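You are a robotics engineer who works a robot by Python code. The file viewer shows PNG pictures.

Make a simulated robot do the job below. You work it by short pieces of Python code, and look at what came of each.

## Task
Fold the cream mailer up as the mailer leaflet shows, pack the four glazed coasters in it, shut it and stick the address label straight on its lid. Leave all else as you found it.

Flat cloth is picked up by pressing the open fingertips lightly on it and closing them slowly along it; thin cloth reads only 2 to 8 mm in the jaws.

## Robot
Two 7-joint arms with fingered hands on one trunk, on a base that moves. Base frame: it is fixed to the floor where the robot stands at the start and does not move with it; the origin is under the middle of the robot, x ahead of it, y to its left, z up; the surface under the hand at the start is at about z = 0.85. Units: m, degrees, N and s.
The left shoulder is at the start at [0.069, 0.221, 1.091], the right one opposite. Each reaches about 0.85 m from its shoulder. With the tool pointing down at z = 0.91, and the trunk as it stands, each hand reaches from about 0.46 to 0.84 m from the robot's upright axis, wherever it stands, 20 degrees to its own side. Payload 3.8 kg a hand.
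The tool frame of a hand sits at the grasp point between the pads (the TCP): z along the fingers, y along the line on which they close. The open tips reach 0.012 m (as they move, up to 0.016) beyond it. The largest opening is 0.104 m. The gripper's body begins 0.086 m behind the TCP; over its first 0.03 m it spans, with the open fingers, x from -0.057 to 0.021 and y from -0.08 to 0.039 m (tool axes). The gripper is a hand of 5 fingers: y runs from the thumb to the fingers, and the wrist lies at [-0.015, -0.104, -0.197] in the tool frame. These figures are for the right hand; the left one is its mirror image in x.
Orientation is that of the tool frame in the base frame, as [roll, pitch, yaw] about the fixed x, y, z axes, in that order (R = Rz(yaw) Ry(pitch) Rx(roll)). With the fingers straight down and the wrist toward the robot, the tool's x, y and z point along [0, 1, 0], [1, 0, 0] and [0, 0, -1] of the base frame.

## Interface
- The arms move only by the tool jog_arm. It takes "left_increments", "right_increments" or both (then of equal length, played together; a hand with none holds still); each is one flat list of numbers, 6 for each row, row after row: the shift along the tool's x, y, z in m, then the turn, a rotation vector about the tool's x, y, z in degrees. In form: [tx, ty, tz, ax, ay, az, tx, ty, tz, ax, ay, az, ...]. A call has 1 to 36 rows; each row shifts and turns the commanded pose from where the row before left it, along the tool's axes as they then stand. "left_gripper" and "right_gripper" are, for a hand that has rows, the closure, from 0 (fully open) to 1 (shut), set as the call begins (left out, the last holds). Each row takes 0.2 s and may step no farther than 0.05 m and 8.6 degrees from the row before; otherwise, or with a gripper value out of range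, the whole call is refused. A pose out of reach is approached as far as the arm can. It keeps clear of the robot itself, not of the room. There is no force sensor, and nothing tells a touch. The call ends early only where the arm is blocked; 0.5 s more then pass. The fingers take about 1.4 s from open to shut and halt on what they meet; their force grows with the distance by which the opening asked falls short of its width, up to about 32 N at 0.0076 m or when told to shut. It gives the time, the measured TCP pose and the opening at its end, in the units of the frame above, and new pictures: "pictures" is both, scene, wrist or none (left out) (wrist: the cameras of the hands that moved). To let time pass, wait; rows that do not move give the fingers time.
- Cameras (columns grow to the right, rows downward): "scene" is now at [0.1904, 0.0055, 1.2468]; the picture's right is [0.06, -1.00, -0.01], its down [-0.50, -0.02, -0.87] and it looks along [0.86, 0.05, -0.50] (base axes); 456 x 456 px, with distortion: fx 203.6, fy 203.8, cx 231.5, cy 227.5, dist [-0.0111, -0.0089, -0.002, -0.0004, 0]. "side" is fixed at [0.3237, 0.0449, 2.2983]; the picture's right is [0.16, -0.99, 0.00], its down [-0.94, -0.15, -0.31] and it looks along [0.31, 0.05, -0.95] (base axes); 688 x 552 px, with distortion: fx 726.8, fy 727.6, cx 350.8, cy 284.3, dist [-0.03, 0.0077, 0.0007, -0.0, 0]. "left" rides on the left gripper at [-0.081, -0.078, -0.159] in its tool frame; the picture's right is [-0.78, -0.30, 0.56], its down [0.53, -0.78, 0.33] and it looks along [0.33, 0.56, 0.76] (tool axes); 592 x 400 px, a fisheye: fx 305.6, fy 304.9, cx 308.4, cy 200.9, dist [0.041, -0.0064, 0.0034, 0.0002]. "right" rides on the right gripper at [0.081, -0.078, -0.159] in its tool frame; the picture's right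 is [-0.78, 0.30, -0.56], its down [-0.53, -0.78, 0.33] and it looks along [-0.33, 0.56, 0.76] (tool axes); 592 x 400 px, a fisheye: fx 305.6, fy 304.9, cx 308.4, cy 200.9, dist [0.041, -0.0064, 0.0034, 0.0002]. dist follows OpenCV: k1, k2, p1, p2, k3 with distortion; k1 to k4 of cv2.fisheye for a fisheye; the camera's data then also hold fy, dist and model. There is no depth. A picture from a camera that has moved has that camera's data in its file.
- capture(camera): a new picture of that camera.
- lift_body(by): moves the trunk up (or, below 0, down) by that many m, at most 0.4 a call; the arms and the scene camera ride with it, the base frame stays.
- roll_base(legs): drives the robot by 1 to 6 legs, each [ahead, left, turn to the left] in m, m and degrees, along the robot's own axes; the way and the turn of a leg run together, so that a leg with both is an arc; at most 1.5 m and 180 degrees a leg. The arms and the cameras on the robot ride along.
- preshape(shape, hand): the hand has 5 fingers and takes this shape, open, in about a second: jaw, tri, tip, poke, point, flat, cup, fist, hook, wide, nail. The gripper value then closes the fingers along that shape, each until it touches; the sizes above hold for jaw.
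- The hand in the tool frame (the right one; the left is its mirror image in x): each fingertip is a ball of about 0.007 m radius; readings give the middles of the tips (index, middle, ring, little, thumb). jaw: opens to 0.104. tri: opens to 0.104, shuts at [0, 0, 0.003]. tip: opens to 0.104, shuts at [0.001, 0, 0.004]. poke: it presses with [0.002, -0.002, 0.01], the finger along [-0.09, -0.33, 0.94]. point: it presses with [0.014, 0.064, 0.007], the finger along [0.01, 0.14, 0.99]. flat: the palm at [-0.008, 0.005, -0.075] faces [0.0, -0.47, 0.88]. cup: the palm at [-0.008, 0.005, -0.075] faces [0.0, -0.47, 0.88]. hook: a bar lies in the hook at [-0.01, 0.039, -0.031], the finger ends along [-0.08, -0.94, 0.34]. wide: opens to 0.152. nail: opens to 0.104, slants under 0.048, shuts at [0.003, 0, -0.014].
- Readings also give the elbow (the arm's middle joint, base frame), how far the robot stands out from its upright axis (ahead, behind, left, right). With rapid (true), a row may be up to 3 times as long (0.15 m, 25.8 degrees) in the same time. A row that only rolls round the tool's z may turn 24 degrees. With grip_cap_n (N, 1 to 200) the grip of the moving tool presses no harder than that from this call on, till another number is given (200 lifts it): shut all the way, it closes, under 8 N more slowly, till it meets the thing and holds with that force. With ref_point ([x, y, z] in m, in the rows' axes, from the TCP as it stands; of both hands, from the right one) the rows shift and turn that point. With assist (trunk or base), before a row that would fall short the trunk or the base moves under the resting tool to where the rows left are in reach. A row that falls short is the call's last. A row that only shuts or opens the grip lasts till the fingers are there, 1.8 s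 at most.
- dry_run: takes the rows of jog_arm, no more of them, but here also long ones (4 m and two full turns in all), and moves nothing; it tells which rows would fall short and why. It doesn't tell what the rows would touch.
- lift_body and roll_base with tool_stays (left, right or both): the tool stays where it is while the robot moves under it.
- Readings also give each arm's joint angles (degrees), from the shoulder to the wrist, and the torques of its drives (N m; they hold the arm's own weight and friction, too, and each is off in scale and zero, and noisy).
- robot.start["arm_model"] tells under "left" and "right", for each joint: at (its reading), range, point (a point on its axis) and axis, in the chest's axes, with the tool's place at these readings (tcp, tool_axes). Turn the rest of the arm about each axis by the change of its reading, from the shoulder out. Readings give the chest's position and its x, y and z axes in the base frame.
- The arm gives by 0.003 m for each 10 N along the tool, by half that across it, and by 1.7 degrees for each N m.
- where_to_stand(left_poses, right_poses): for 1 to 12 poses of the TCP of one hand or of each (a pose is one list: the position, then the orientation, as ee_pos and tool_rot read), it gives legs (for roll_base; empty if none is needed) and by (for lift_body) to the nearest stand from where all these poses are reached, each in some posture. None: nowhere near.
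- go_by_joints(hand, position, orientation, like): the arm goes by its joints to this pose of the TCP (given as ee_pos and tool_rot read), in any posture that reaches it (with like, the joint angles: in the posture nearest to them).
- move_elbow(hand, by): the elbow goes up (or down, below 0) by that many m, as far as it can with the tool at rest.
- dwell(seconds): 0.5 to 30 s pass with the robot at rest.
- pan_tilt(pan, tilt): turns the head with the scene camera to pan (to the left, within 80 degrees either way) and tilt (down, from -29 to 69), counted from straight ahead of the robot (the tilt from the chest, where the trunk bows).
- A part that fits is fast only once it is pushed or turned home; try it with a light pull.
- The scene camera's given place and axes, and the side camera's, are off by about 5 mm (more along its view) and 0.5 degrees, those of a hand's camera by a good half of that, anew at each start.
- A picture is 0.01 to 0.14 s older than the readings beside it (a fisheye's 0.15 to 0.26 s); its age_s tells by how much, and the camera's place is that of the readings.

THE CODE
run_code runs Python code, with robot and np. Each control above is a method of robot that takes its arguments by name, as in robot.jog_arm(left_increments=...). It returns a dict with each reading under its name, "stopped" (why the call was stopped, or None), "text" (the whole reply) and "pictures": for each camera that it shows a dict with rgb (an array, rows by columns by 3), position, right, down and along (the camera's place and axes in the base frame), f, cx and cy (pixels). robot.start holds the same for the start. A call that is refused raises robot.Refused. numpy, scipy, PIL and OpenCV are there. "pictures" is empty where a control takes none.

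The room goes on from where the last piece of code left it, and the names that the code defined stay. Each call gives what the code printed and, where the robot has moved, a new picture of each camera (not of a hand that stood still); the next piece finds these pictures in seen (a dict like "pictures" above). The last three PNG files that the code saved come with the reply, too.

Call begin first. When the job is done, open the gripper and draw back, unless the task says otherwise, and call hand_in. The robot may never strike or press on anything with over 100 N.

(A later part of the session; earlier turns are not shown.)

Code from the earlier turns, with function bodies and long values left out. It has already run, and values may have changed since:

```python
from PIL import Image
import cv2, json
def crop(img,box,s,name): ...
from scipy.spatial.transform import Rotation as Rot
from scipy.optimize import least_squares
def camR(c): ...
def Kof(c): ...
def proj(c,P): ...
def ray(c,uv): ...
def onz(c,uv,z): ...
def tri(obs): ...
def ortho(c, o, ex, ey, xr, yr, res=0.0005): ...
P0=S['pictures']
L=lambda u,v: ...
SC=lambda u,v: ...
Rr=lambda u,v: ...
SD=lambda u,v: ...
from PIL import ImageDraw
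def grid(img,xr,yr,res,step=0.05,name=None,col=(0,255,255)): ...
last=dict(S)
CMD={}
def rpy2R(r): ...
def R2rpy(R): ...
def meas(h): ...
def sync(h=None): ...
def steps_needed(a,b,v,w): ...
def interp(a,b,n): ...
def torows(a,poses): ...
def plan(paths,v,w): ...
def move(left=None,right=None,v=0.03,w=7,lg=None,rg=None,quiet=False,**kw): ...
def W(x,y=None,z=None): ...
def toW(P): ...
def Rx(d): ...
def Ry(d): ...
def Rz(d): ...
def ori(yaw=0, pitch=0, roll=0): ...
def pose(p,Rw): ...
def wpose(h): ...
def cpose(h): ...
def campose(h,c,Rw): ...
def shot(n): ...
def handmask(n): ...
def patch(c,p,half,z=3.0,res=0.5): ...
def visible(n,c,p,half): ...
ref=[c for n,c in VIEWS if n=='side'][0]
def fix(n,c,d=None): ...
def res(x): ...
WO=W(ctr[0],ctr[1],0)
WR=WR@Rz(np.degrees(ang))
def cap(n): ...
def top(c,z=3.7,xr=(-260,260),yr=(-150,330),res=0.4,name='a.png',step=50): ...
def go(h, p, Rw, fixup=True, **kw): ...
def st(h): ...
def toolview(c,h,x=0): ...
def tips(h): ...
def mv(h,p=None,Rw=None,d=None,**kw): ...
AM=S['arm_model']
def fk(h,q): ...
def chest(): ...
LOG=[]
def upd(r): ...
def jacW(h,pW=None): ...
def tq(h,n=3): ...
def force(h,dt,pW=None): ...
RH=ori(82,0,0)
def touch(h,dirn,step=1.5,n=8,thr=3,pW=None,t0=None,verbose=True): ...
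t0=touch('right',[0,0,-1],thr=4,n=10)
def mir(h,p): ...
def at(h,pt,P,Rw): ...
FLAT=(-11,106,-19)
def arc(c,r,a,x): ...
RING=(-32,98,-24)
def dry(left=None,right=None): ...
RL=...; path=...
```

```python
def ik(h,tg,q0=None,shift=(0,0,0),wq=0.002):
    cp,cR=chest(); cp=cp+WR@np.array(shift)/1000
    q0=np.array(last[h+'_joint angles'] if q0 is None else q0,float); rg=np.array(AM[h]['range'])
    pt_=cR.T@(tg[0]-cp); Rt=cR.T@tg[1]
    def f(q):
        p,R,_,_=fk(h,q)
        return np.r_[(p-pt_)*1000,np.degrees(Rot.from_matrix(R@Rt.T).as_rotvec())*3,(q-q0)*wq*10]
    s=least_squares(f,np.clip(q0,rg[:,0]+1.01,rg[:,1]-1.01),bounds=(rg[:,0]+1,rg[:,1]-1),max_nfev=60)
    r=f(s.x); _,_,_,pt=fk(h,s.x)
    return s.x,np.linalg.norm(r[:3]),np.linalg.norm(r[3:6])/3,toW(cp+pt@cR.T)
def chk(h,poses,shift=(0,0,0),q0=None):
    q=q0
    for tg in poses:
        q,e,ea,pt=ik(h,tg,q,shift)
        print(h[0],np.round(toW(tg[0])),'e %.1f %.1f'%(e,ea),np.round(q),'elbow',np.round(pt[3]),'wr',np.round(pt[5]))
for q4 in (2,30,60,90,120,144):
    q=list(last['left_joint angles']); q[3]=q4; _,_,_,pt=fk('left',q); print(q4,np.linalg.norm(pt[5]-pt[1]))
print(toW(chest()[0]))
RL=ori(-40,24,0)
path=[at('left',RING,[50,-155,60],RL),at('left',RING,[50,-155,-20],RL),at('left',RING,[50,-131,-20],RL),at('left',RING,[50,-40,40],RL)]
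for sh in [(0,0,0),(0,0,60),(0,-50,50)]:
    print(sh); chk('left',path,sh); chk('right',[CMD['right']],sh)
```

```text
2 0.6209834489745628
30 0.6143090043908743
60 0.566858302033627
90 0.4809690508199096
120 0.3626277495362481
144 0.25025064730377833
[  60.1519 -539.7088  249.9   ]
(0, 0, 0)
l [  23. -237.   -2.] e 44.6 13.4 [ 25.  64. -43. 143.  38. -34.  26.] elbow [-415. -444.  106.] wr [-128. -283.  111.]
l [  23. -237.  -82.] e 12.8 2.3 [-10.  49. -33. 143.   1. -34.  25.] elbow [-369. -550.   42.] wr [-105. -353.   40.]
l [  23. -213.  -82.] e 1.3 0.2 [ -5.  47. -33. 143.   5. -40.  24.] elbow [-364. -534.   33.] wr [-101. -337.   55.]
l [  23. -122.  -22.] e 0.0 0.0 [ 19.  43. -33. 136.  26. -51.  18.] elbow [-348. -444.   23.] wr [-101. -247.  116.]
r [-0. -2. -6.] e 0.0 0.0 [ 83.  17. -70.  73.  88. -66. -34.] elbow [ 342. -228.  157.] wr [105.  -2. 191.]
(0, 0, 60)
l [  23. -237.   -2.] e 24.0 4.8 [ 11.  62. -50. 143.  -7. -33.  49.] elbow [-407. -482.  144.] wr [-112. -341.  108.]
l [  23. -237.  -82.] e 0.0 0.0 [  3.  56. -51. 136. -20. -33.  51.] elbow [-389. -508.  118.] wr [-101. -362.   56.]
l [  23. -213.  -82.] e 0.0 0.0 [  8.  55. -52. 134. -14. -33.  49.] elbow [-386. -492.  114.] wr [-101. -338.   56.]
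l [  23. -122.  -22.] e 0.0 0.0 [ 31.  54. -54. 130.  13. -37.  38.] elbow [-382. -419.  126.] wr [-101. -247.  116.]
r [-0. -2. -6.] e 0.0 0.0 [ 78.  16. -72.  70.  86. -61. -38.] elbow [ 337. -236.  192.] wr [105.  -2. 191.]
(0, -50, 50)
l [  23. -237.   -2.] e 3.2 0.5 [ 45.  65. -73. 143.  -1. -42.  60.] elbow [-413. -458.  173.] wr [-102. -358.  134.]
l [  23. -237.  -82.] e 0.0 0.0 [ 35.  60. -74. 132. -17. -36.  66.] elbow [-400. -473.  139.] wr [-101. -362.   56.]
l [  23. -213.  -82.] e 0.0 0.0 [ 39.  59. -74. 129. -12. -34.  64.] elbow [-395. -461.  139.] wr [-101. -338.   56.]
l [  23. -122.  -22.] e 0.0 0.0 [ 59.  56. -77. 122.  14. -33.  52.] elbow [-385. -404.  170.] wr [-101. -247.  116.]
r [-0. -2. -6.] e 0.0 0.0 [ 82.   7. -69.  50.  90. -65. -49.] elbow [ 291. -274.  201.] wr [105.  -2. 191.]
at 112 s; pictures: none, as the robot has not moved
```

```python
mv('right',d=[0,12,25])
r=upd(robot.lift_body(by=0.09)); sync(); print(r['stopped'],toW(chest()[0]),chest()[1],last['trunk travel left (down, up)']); st('left'); st('right')
path=[at('left',RING,[30,-150,90],RL),at('left',RING,[50,-155,40],RL),at('left',RING,[50,-155,-20],RL),at('left',RING,[50,-131,-20],RL),at('left',RING,[50,-40,40],RL)]
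chk('left',path); chk('right',[pose([0,10,-6],RH)])
```

```text
None [  59.7984 -570.1188  342.7   ] [[ 0.9567  0.2752  0.0943]
 [-0.2739  0.9614 -0.0268]
 [-0.0981 -0.0002  0.9952]] [-0.265, 0.191]
left at [-136.9 -151.6  293. ] dev [0. 0. 0.] [0. 0. 0.] w 0.1034 q [68.2, 63.6, -31.6, 138.8, 63.3, -100.4, 57.7]
right at [  0.9   8.9 106.7] dev [0. 0. 0.] [0. 0. 0.] w 0.1512 q [69.8, 3.8, -46.1, 58.3, 70.2, -79.9, -44.0]
l [   3. -232.   28.] e 5.7 1.1 [ 13.  66. -52. 143.  -1. -36.  51.] elbow [-418. -492.  203.] wr [-124. -351.  160.]
l [  23. -237.  -22.] e 0.0 0.0 [  8.  58. -55. 137. -11. -36.  51.] elbow [-395. -503.  164.] wr [-101. -362.  116.]
l [  23. -237.  -82.] e 0.0 0.0 [  3.  52. -55. 126. -20. -28.  53.] elbow [-378. -519.  141.] wr [-101. -362.   56.]
l [  23. -213.  -82.] e 0.0 0.0 [  8.  52. -56. 124. -15. -28.  51.] elbow [-374. -502.  139.] wr [-101. -338.   56.]
l [  23. -122.  -22.] e 0.0 0.0 [ 31.  51. -61. 119.  10. -31.  41.] elbow [-372. -428.  162.] wr [-101. -247.  116.]
r [ 0. 10. -6.] e 0.0 0.0 [ 63.   1. -48.  49.  69. -70. -54.] elbow [ 268. -276.  196.] wr [106.  10. 191.]
at 114 s; pictures: scene, right, left, side
```

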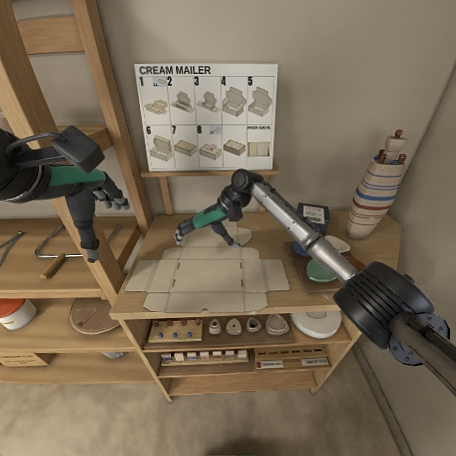

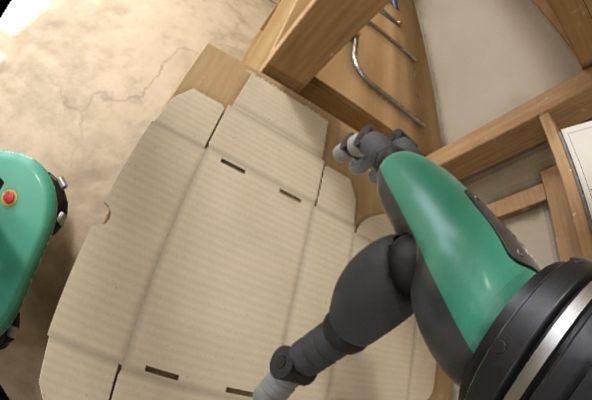

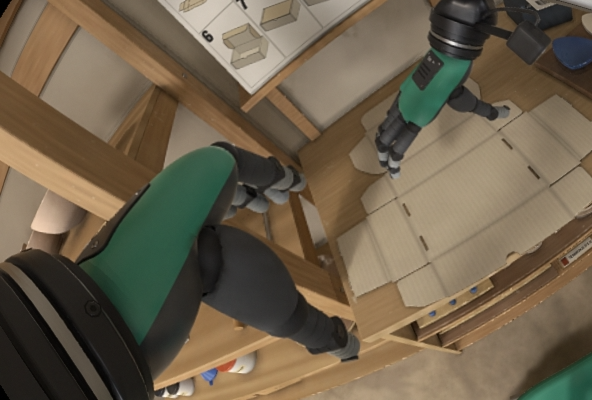

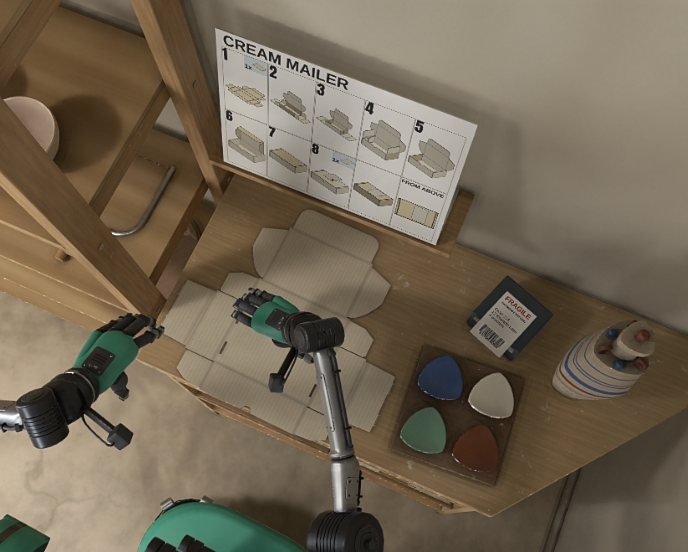

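```python
upd(robot.pan_tilt(pan=8,tilt=38))
def trim(h,n=4):
    # average the noisy readings over tiny moves to fix the bookkeeping (free air only)
    tg=CMD[h]; dp=[];dr=[]
    for i in range(n):
        move(**{h:[(tg[0]+np.array([0,0,0.0012]),tg[1]),tg]},quiet=True)
        p,R=meas(h); dp.append(p-tg[0]); dr.append(Rot.from_matrix(R@tg[1].T).as_rotvec())
    dp=np.mean(dp,0);dr=np.mean(dr,0)
    CMD[h]=(tg[0]+dp,Rot.from_rotvec(dr).as_matrix()@tg[1]); move(**{h:tg},quiet=True)
    print(h,'trim',np.round(dp@WR*1000,1),np.round(np.degrees(dr@WR),1))
RH=ori(76,0,0)
mv('right',[5,8,15],RH); trim('right'); mv('right',d=[0,0,-15])
t0r=touch('right',[0,0,-1],thr=4,n=8)
upd(robot.preshape(shape='flat',hand='left')); sync('left')
move(left=[pose([-60,-150,150],ori(-20,15,0)),at('left',RING,[50,-140,70],RL),at('left',RING,[50,-150,30],RL),at('left',RING,[50,-150,-20],RL)])
trim('left'); print(np.round(tips('left'),1))
```

```text
right trim [0.9 1.6 1.5] [ 0.1  0.  -0. ]
[ 5.   8.  -1.5] [ 4.2  6.3 -0.8] F [ 0.9 -0.4  1.3]
[ 5.  8. -3.] [ 4.1  7.2 -1.2] F [ 0.7 -0.2  0.9]
[ 5.   8.  -4.5] [ 5.4  8.5 -3.2] F [ 1.  -0.4  1.3]
[ 5.  8. -6.] [ 4.1  7.1 -3.7] F [ 0.7 -0.3  3.9]
[ 5.   8.  -7.5] [ 4.   7.2 -4.1] F [ 0.6 -0.   6.3]
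left err mm [112.   97.7 314.3] deg [ 8.1  9.2 30.5] w 0.0961 q [57.7, 65.2, -36.0, 143.9, 53.7, -87.2, 55.5]
left trim [-125.5   82.4  313.3] [-11.2   5.2  30.5]
[[ -75.1  -61.6  271.9]
 [ -95.   -47.6  268.5]
 [-117.9  -52.6  272. ]
 [-145.1  -74.9  275.8]
 [ -53.8 -108.8  285.8]]
at 130 s; pictures: scene, right, left, side
```

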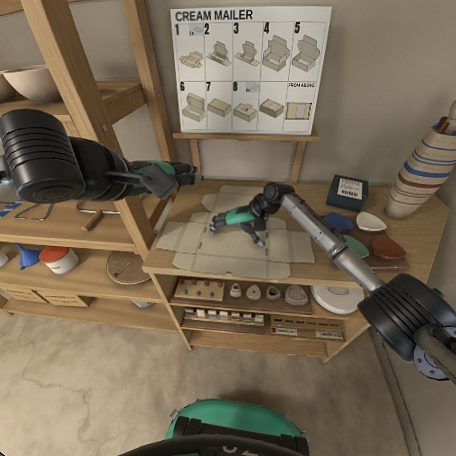

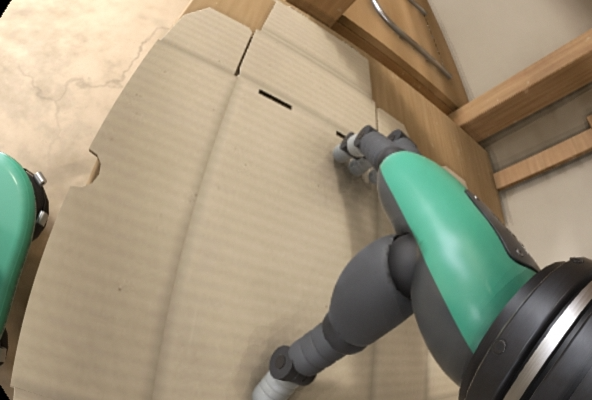

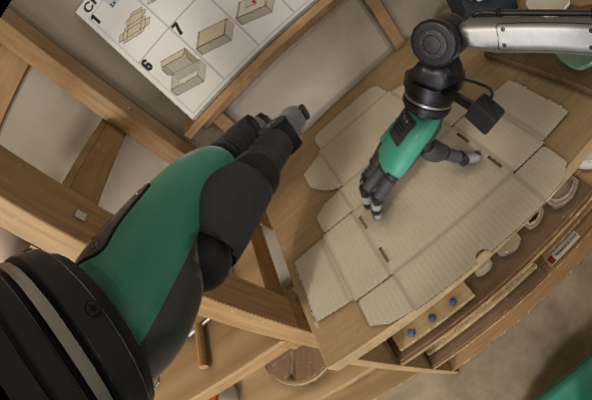

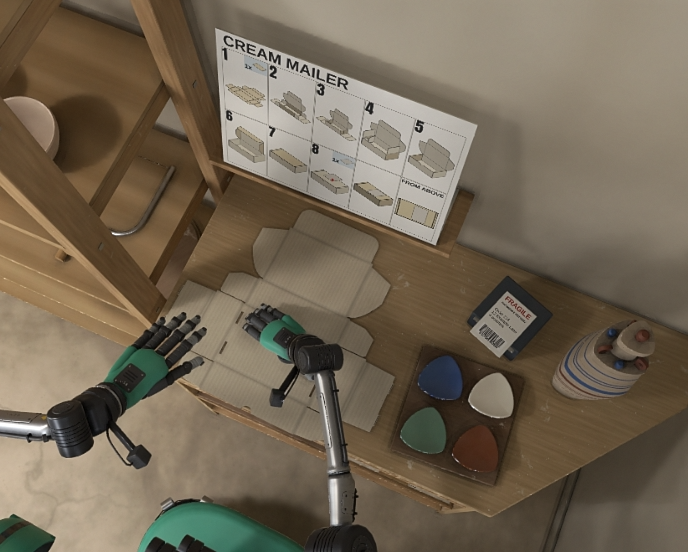

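```python
class Halt(Exception): pass
def move(left=None,right=None,v=0.03,w=7,lg=None,rg=None,quiet=False,check=True,tol=12,**kw):
    paths={h:(p if isinstance(p,list) else [p]) for h,p in (('left',left),('right',right)) if p is not None}
    out=plan(paths,v,w); n=len(next(iter(out.values())))
    for s in range(0,n,36):
        inc={h+'_increments':torows(CMD[h],out[h][s:s+36]) for h in out}
        if check and n>2:
            t=robot.dry_run(**inc)['text']
            if 'fall short' in t or 'every row' not in t: raise Halt('DRY: '+t[:700])
        a=dict(kw); a.update(inc)
        if lg is not None: a['left_gripper']=lg
        if rg is not None: a['right_gripper']=rg
        r=upd(robot.jog_arm(**a))
        for h in out: CMD[h]=out[h][s:s+36][-1]
        extra=[l for l in r['text'].split('\n') if not any(l.startswith(k) for k in ('t:','left_','right_','trunk travel','robot x','stands out','chest','head pan','left joints allow','right joints allow'))]
        if extra: print('NOTE',extra)
        bad=[h for h in out if np.linalg.norm(meas(h)[0]-CMD[h][0])*1000>tol or np.degrees(Rot.from_matrix(meas(h)[1]@CMD[h][1].T).magnitude())>6]
        if r['stopped'] or bad or any('short' in l for l in extra):
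            for h in out: st(h); sync(h)
            raise Halt('stopped %s %s'%(r['stopped'],bad))
    if not quiet:
        for h in out: st(h)
    return r
sync('left'); st('left')
path=[pose([-90,-110,230],ori(-15,10,0)),pose([-40,-140,120],ori(-30,18,0)),at('left',RING,[50,-120,70],RL),at('left',RING,[50,-150,25],RL),at('left',RING,[50,-150,-20],RL)]
chk('left',path); dry(left=path)
```

```text
left at [-101.5 -147.7  228.1] dev [0. 0. 0.] [0. 0. 0.] w 0.0961 q [56.8, 65.8, -36.0, 143.9, 53.2, -86.3, 55.5]
l [ -90. -110.  230.] e 0.0 0.0 [ 60.  59. -39. 134.  55. -84.  46.] elbow [-400. -379.  261.] wr [-140. -239.  406.]
l [ -40. -140.  120.] e 0.0 0.0 [ 40.  66. -47. 141.  34. -55.  44.] elbow [-418. -433.  236.] wr [-133. -271.  275.]
l [  23. -202.    8.] e 0.0 0.0 [ 18.  58. -56. 137.   1. -38.  47.] elbow [-395. -473.  171.] wr [-101. -327.  146.]
l [  23. -232.  -37.] e 0.0 0.0 [  8.  57. -55. 134. -12. -34.  51.] elbow [-390. -504.  158.] wr [-101. -357.  101.]
l [  23. -232.  -82.] e 0.0 0.0 [  4.  52. -55. 126. -19. -28.  53.] elbow [-377. -516.  141.] wr [-101. -357.   56.]
every row is in reach
at 130 s; pictures: scene, side
```

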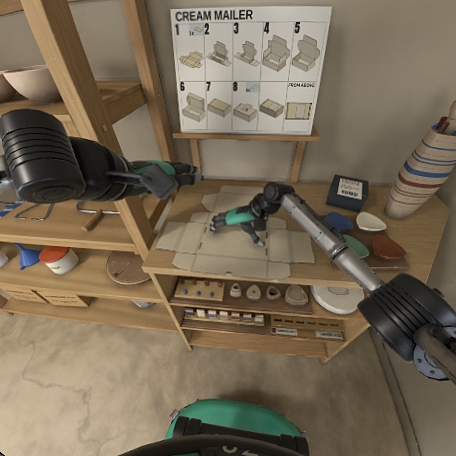

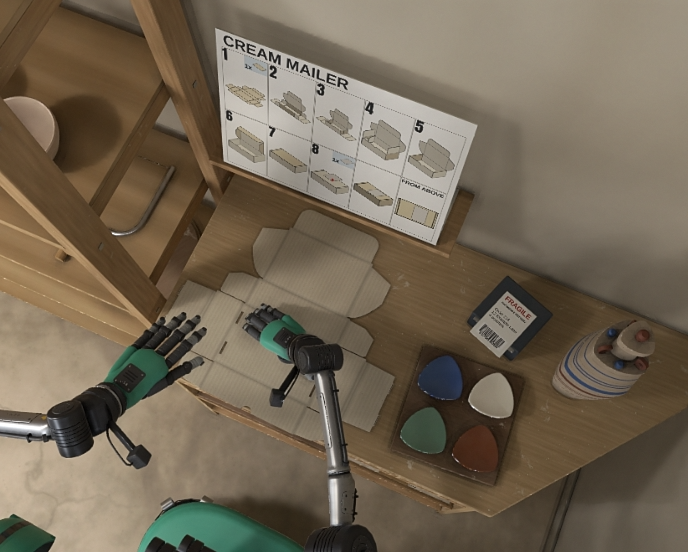

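```python
path=[pose([-100,-120,220],ori(-15,10,0)),pose([-100,-140,110],ori(-25,15,0)),at('left',RING,[-20,-100,75],RL),at('left',RING,[40,-148,28],RL),at('left',RING,[50,-150,-20],RL)]
move(left=path)
trim('left'); print(np.round(tips('left'),1))
```

```text
left at [  23.5 -230.2  -80. ] dev [0.2 1.5 1.8] [-0.1 -0.2  0.1] w 0.0961 q [3.1, 51.5, -53.3, 125.7, -16.8, -27.8, 50.3]
left trim [ 0.9 -0.3  1. ] [-0.1 -0.1  0.1]
[[  83.7 -179.2  -18.3]
 [  74.  -156.6  -19.6]
 [  51.4 -149.7  -18.2]
 [  16.5 -155.1  -20.2]
 [  76.7 -232.1  -13.7]]
at 138 s; pictures: scene, left, side
```

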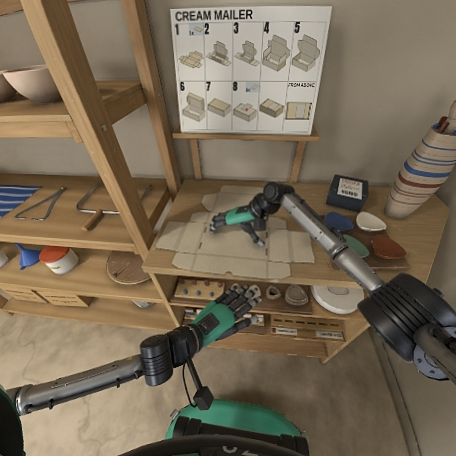

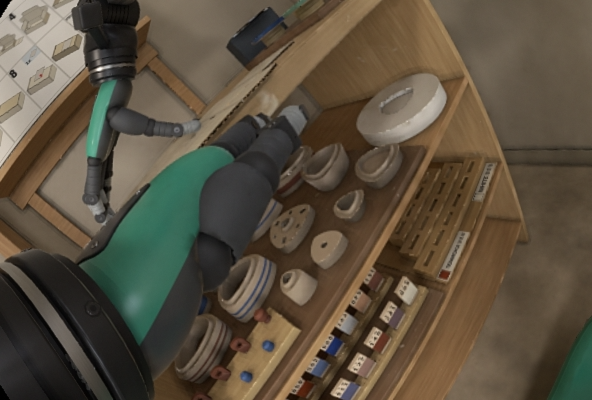

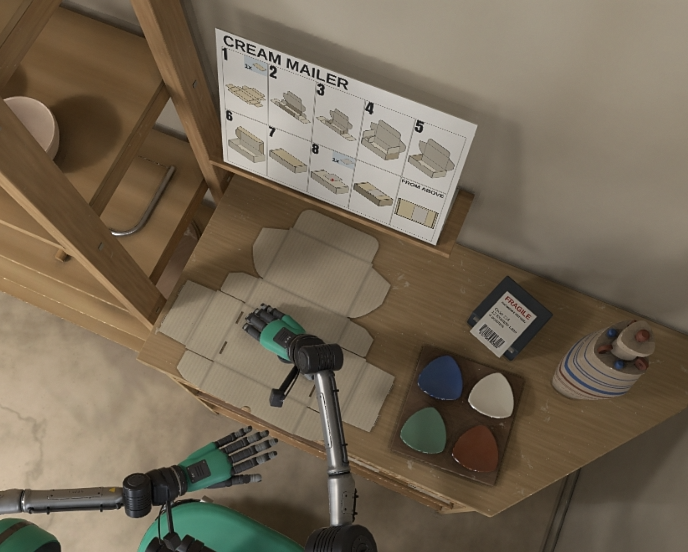

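```python
t0l=tq('left',2)
def F(h,t0,pW=None): return np.round(force(h,np.array(last[h+'_joint torques'])-t0,pW),1)
for P in ([50,-134,-16],[50,-129,-16],[50,-129,0],[50,-128,12],[50,-118,14]):
    move(left=at('left',RING,P,RL),v=0.008,quiet=True); print(P,np.round(tips('left')[2],1),F('left',t0l,P))
c=cap('scene'); crop(c['rgb'],(140,180,330,340),5,'a.png')
```

```text
[50, -134, -16] [  48.7 -134.8  -14. ] [-0.6 -1.2 -0.1]
[50, -129, -16] [  51.1 -130.8  -15.8] [-2.3 -4.5  0.8]
[50, -129, 0] [  49.7 -131.3   -4.4] [-1.8 -5.7 -0.1]
[50, -128, 12] [  48.3 -128.9   12.5] [-0.8 -3.9 -1.5]
[50, -118, 14] [  50.5 -119.9   14.1] [-2.9 -7.9 -0.2]
at 144 s; pictures: scene, left, side, a.png
```

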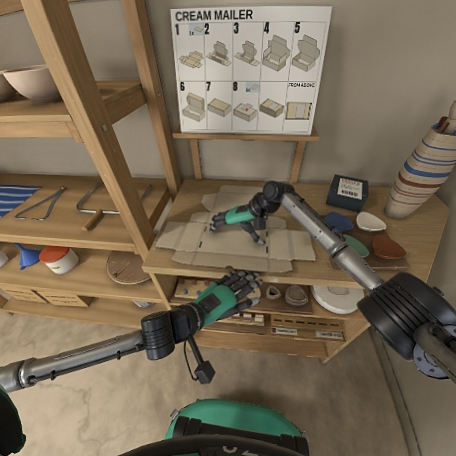

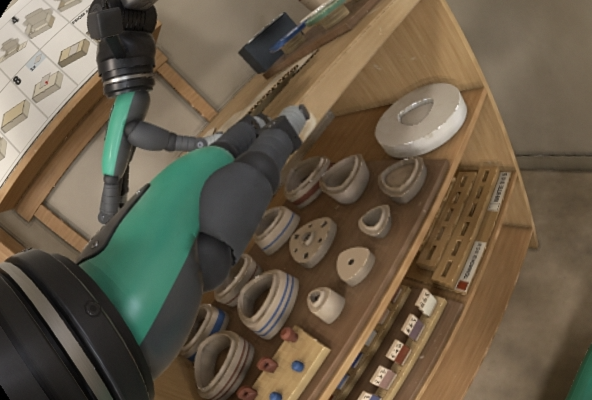

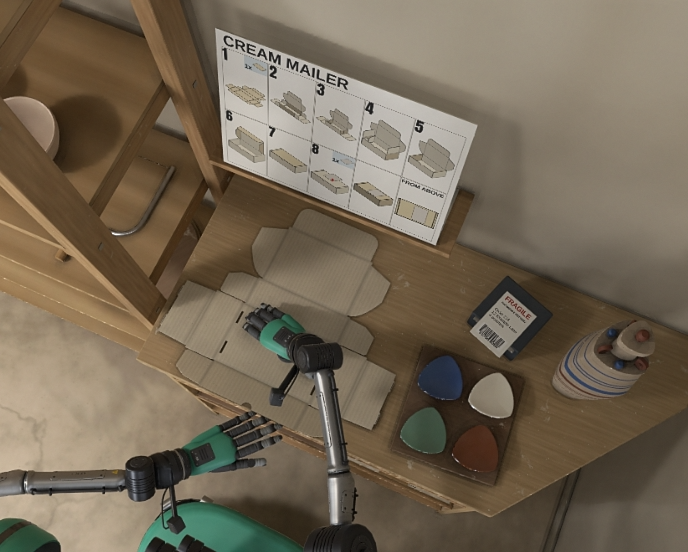

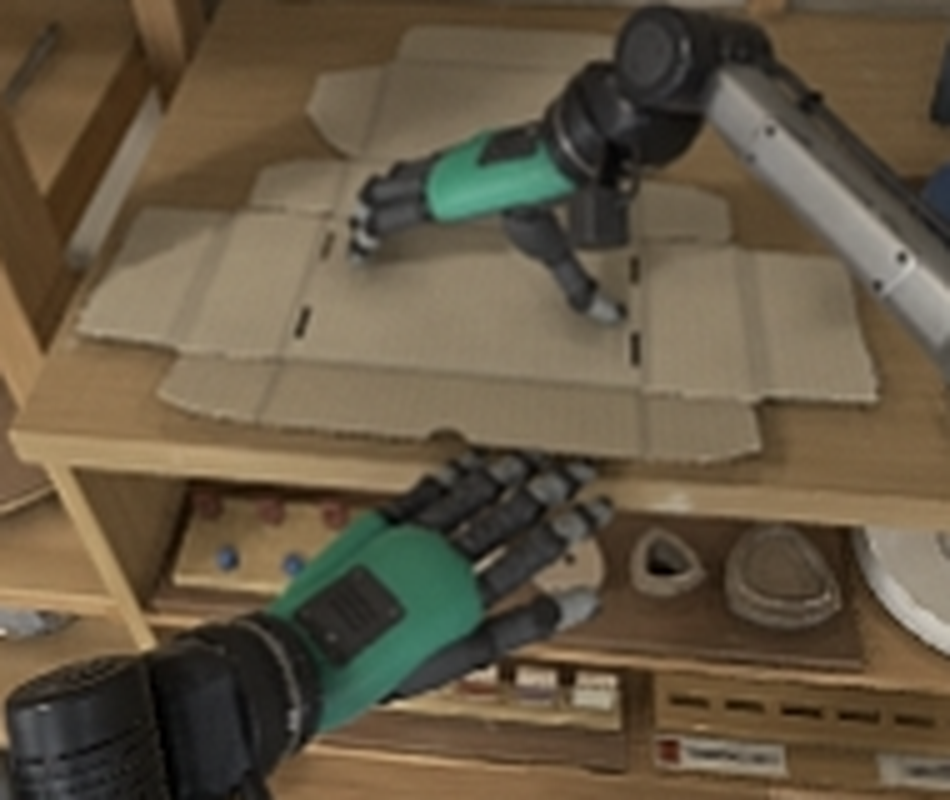

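```python
top(cap('side'),xr=(-270,270),yr=(-200,330),res=0.6)
c=cap('right'); crop(c['rgb'],(0,0,300,400),3,'b.png')
c=cap('left'); crop(c['rgb'],(170,20,370,200),5,'c.png')
```

```text
at 144 s; pictures: a.png, b.png, c.png
```

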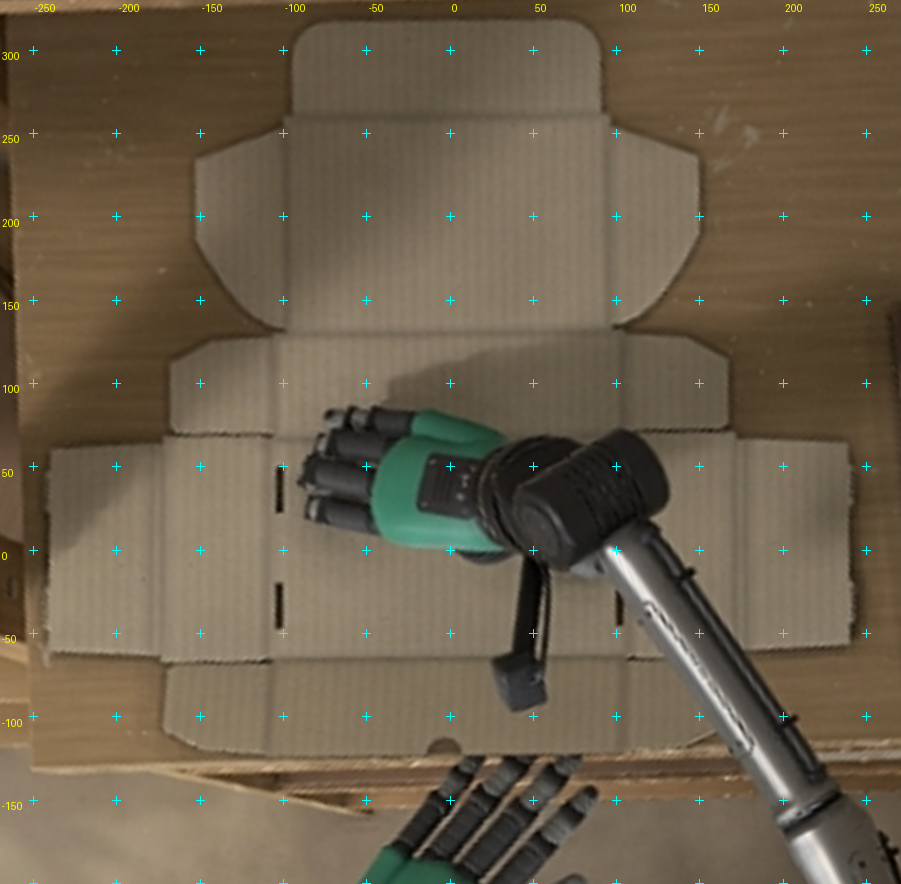

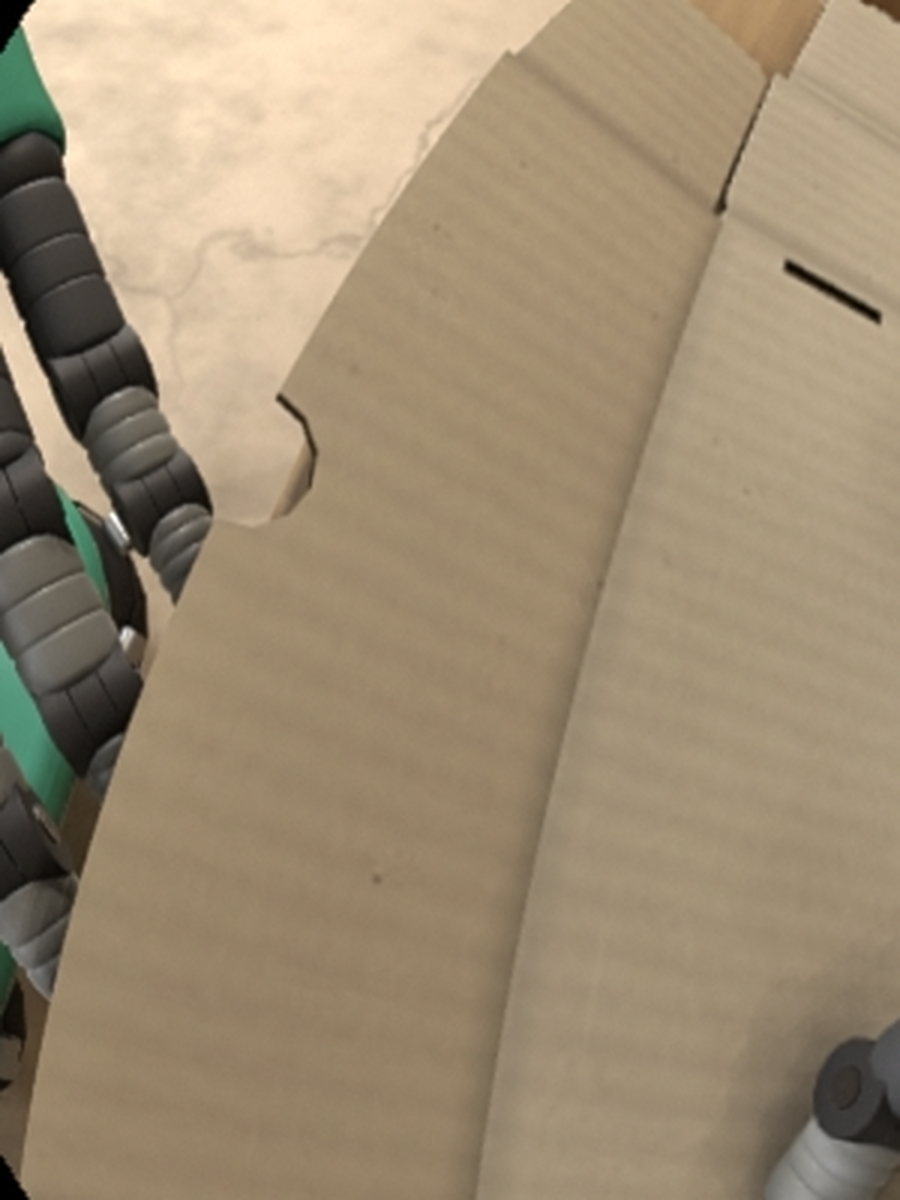

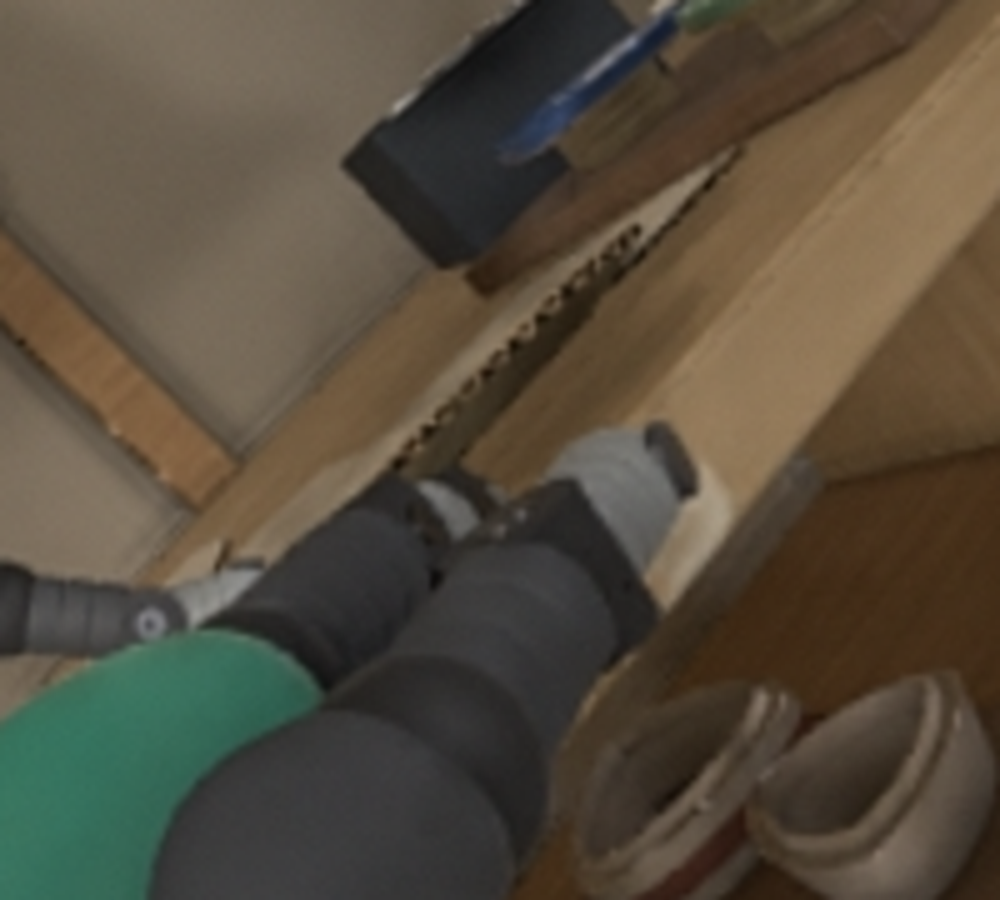

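```python
ZB=3.0
PAN={}
def addp(n,par,poly,hp=None,hd=None): PAN[n]=(par,np.array([(x,y,0) for x,y in poly],float),hp,hd)
addp('floor',None,[(-108.5,-66.3),(108.5,-66.3),(108.5,66.3),(-108.5,66.3)])
addp('front','floor',[(-104.5,-66.3),(-104.5,-129.5),(-10,-129.5),(-7,-122),(0,-119),(7,-122),(10,-129.5),(104.5,-129.5),(104.5,-66.3)],(0,-66.3,0),(-1,0,0))
addp('back','floor',[(-104.5,66.3),(-104.5,129.5),(104.5,129.5),(104.5,66.3)],(0,66.3,0),(1,0,0))
addp('lid','back',[(-96.5,129.5),(-96.5,259),(96.5,259),(96.5,129.5)],(0,129.5,0),(1,0,0))
addp('tuck','lid',[(-92,259),(-92,297),(-86,311),(-72,317),(72,317),(86,311),(92,297),(92,259)],(0,259,0),(1,0,0))
for s,k in ((1,'R'),(-1,'L')):
    hd=(0,-s,0); mm=lambda P:[(s*x,y) for x,y in P]
    addp('earF'+k,'front',mm([(104.5,-70),(164,-70),(167.5,-73),(167.5,-112),(143,-125.5),(104.5,-127.5)]),(s*104.5,0,0),hd)
    addp('earB'+k,'back',mm([(104.5,70),(164,70),(167.5,73),(167.5,112),(143,125.5),(104.5,127.5)]),(s*104.5,0,0),hd)
    addp('side'+k,'floor',mm([(108.5,-68),(172,-68),(172,68),(108.5,68)]),(s*108.5,0,0),hd)
    addp('br'+k,'side'+k,mm([(172,-63.5),(177.5,-63.5),(177.5,63.5),(172,63.5)]),(s*172,0,0),hd)
    addp('in'+k,'br'+k,mm([(177.5,-63.5),(239.5,-61),(239.5,-48),(242.5,-47),(242.5,-24),(239.5,-23),(239.5,23),(242.5,24),(242.5,47),(239.5,48),(239.5,61),(177.5,63.5)]),(s*177.5,0,0),hd)
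    addp('wing'+k,'lid',mm([(96,133),(106,134.5),(120,143),(135,162),(150.5,188),(150.5,234),(96,253.5)]),(s*96,0,0),hd)
BX={'x':0,'y':2,'yaw':0.5,'z':0,'rx':0,'ry':0}; BX.update({n:0 for n in PAN if n!='floor'})
def panT(n,B=None):
    B=B or BX; par,poly,hp,hd=PAN[n]; M=np.eye(4)
    if par is None:
        M[:3,:3]=Rz(B['yaw'])@Rx(B['rx'])@Ry(B['ry']); M[:3,3]=[B['x'],B['y'],ZB+B['z']]; return M
    R=Rot.from_rotvec(np.array(hd)*np.radians(B[n])).as_matrix(); M[:3,:3]=R; M[:3,3]=np.array(hp)-R@np.array(hp)
    return panT(par,B)@M
def bp(n,p,B=None):
    T=panT(n,B); p=np.array(p,float)
    if p.shape[-1]==2: p=np.concatenate([p,np.zeros(p.shape[:-1]+(1,))],-1)
    return p@T[:3,:3].T+T[:3,3]
def Wn(P): return WO+np.array(P)@WR.T/1000
def ovl(c,box=None,s=3,name='a.png',B=None,draw=True,only=None):
    H,Wd=c['rgb'].shape[:2]; box=box or (0,0,Wd,H)
    im=Image.fromarray(c['rgb']).crop(box); im=im.resize((int(im.width*s),int(im.height*s)),Image.LANCZOS); d=ImageDraw.Draw(im)
    if draw:
      for n,(par,poly,_,_) in PAN.items():
        if only and n not in only: continue
        P=bp(n,poly,B); P=np.vstack([P,P[:1]]); Q=np.vstack([np.linspace(P[i],P[i+1],max(2,int(np.linalg.norm(P[i+1]-P[i])/6))) for i in range(len(P)-1)])
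        ok=(Wn(Q)-c['position'])@c['along']>0.01
        uv=(proj(c,Wn(Q))-box[:2]+0.5)*s
        for (u,v) in uv[ok]: d.ellipse([u-1,v-1,u+1,v+1],fill=(255,0,0))
    if name: im.save(name)
    return im
def fw(th,s=50,x=50,off=9):
    B=dict(BX); B['front']=th; return bp('front',[x,-66.3-s,-off],B)
move(left=[at('left',RING,fw(th),RL) for th in (28,40,52,65,78,90)],v=0.008); print(F('left',t0l,fw(90)))
BX['front']=90; ovl(cap('right'),(0,0,400,400),2.5,'a.png')
move(left=at('left',RING,fw(40),RL),v=0.008); robot.dwell(seconds=1.5)
BX['front']=60; ovl(cap('right'),(0,0,400,400),2.5,'b.png')
```

```text
left at [  23.8 -156.2   -8.8] dev [-0.1 -1.7 -0. ] [-0.1 -0.  -0.4] w 0.0961 q [24.5, 53.8, -57.3, 126.9, 7.5, -34.1, 42.0]
[ -4.2 -10.7  -0.4]
left at [  24.4 -189.6  -32.1] dev [0.2 0.1 1.4] [-0.1 -0.2  0.1] w 0.0961 q [15.5, 53.9, -55.6, 128.3, -2.3, -32.5, 45.7]
at 150 s; pictures: scene, left, side, a.png, b.png
```

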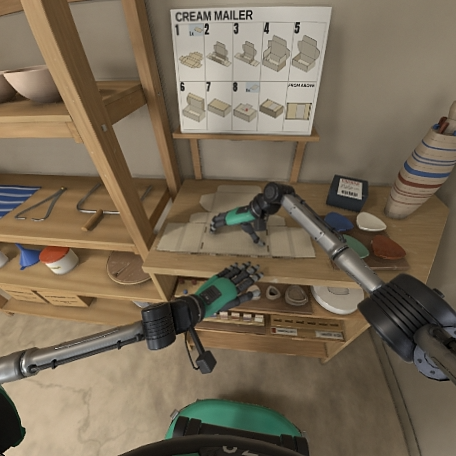

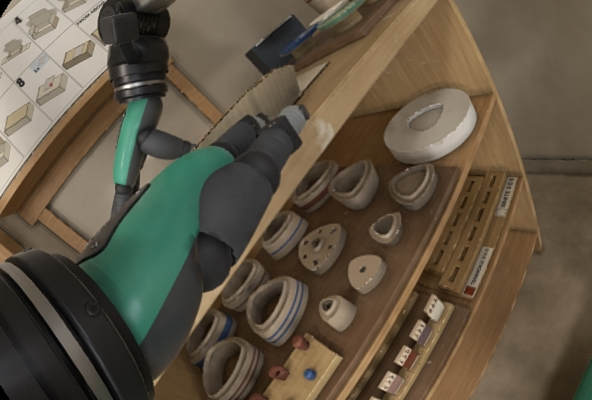

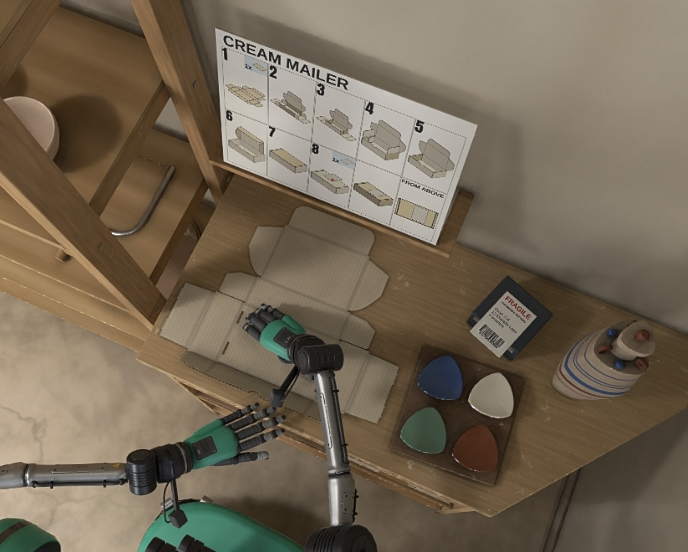

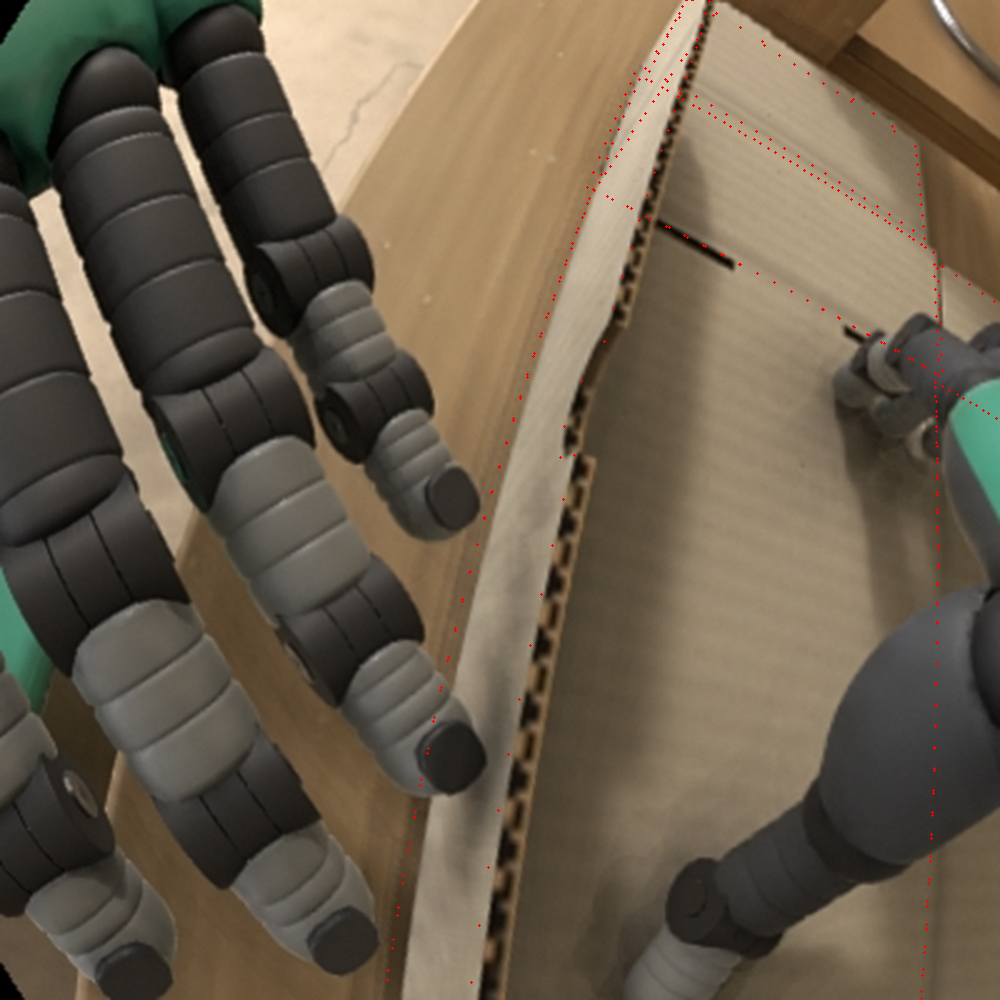

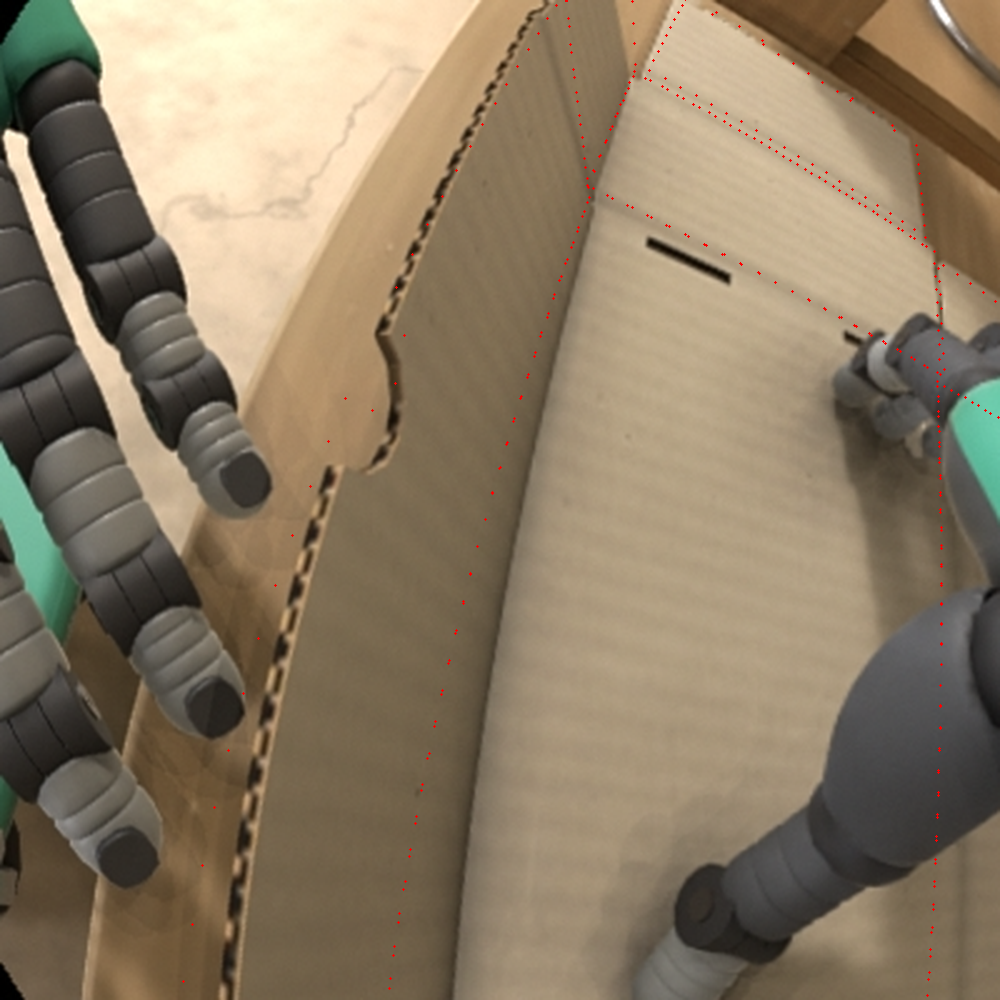

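```python
REF=fix('side',ref)
# reference patches in the blank's own frame
def refpatch(p,half,res=0.5): 
    return patch(REF,p,half,3.7,res)
FP=[(-101.7,35.2),(-101.7,-35.2),(101.7,35.2),(101.7,-35.2),(-150.5,234),(150.5,234),(-96,257),(96,257),(239.5,61),(239.5,-61),(-239.5,61),(-239.5,-61),(172,68),(-172,68),(86,311),(-86,311),(98,131),(-98,131)]
def bpatch(c,p,half,B,res=0.5):
    T=panT('floor',B); o=bp('floor',[p[0],p[1],0.7],B)
    im=ortho(c,W(o),WR@T[:3,0],WR@T[:3,1],(-half/1000,half/1000),(-half/1000,half/1000),res/1000)
    return np.log(cv2.cvtColor(im,cv2.COLOR_RGB2GRAY).astype(np.float32)+10)
def fitflat(c,pts=FP,search=20,thr=0.8):
    A=[];Bm=[]
    for p in pts:
        t=refpatch(p,18); s=bpatch(c,p,18+search,BX); m=cv2.matchTemplate(s,t,cv2.TM_CCOEFF_NORMED); _,mx,_,loc=cv2.minMaxLoc(m)
        if mx>thr: A.append(p); Bm.append(bp('floor',[p[0]+loc[0]*.5-search,p[1]-loc[1]*.5+search])[:2])
    A=np.array(A);Bm=np.array(Bm)
    s=least_squares(lambda x:(A@Rz(x[2])[:2,:2].T+x[:2]-Bm).ravel(),[BX['x'],BX['y'],BX['yaw']],loss='cauchy')
    BX['x'],BX['y'],BX['yaw']=s.x; print('n',len(A),np.round(s.x,2),'res',np.round(np.median(np.abs(s.fun)),2))
c=cap('side'); fitflat(c); fitflat(c)
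BX['front']=55
ovl(c,(140,195,420,455),4,'a.png'); ovl(cap('right'),(0,0,400,400),2.5,'b.png')
print(len(LOG))
```

```text
n 12 [2.48 7.09 3.37] res 0.42
n 12 [2.68 7.22 3.46] res 0.15
63
at 150 s; pictures: a.png, b.png
```

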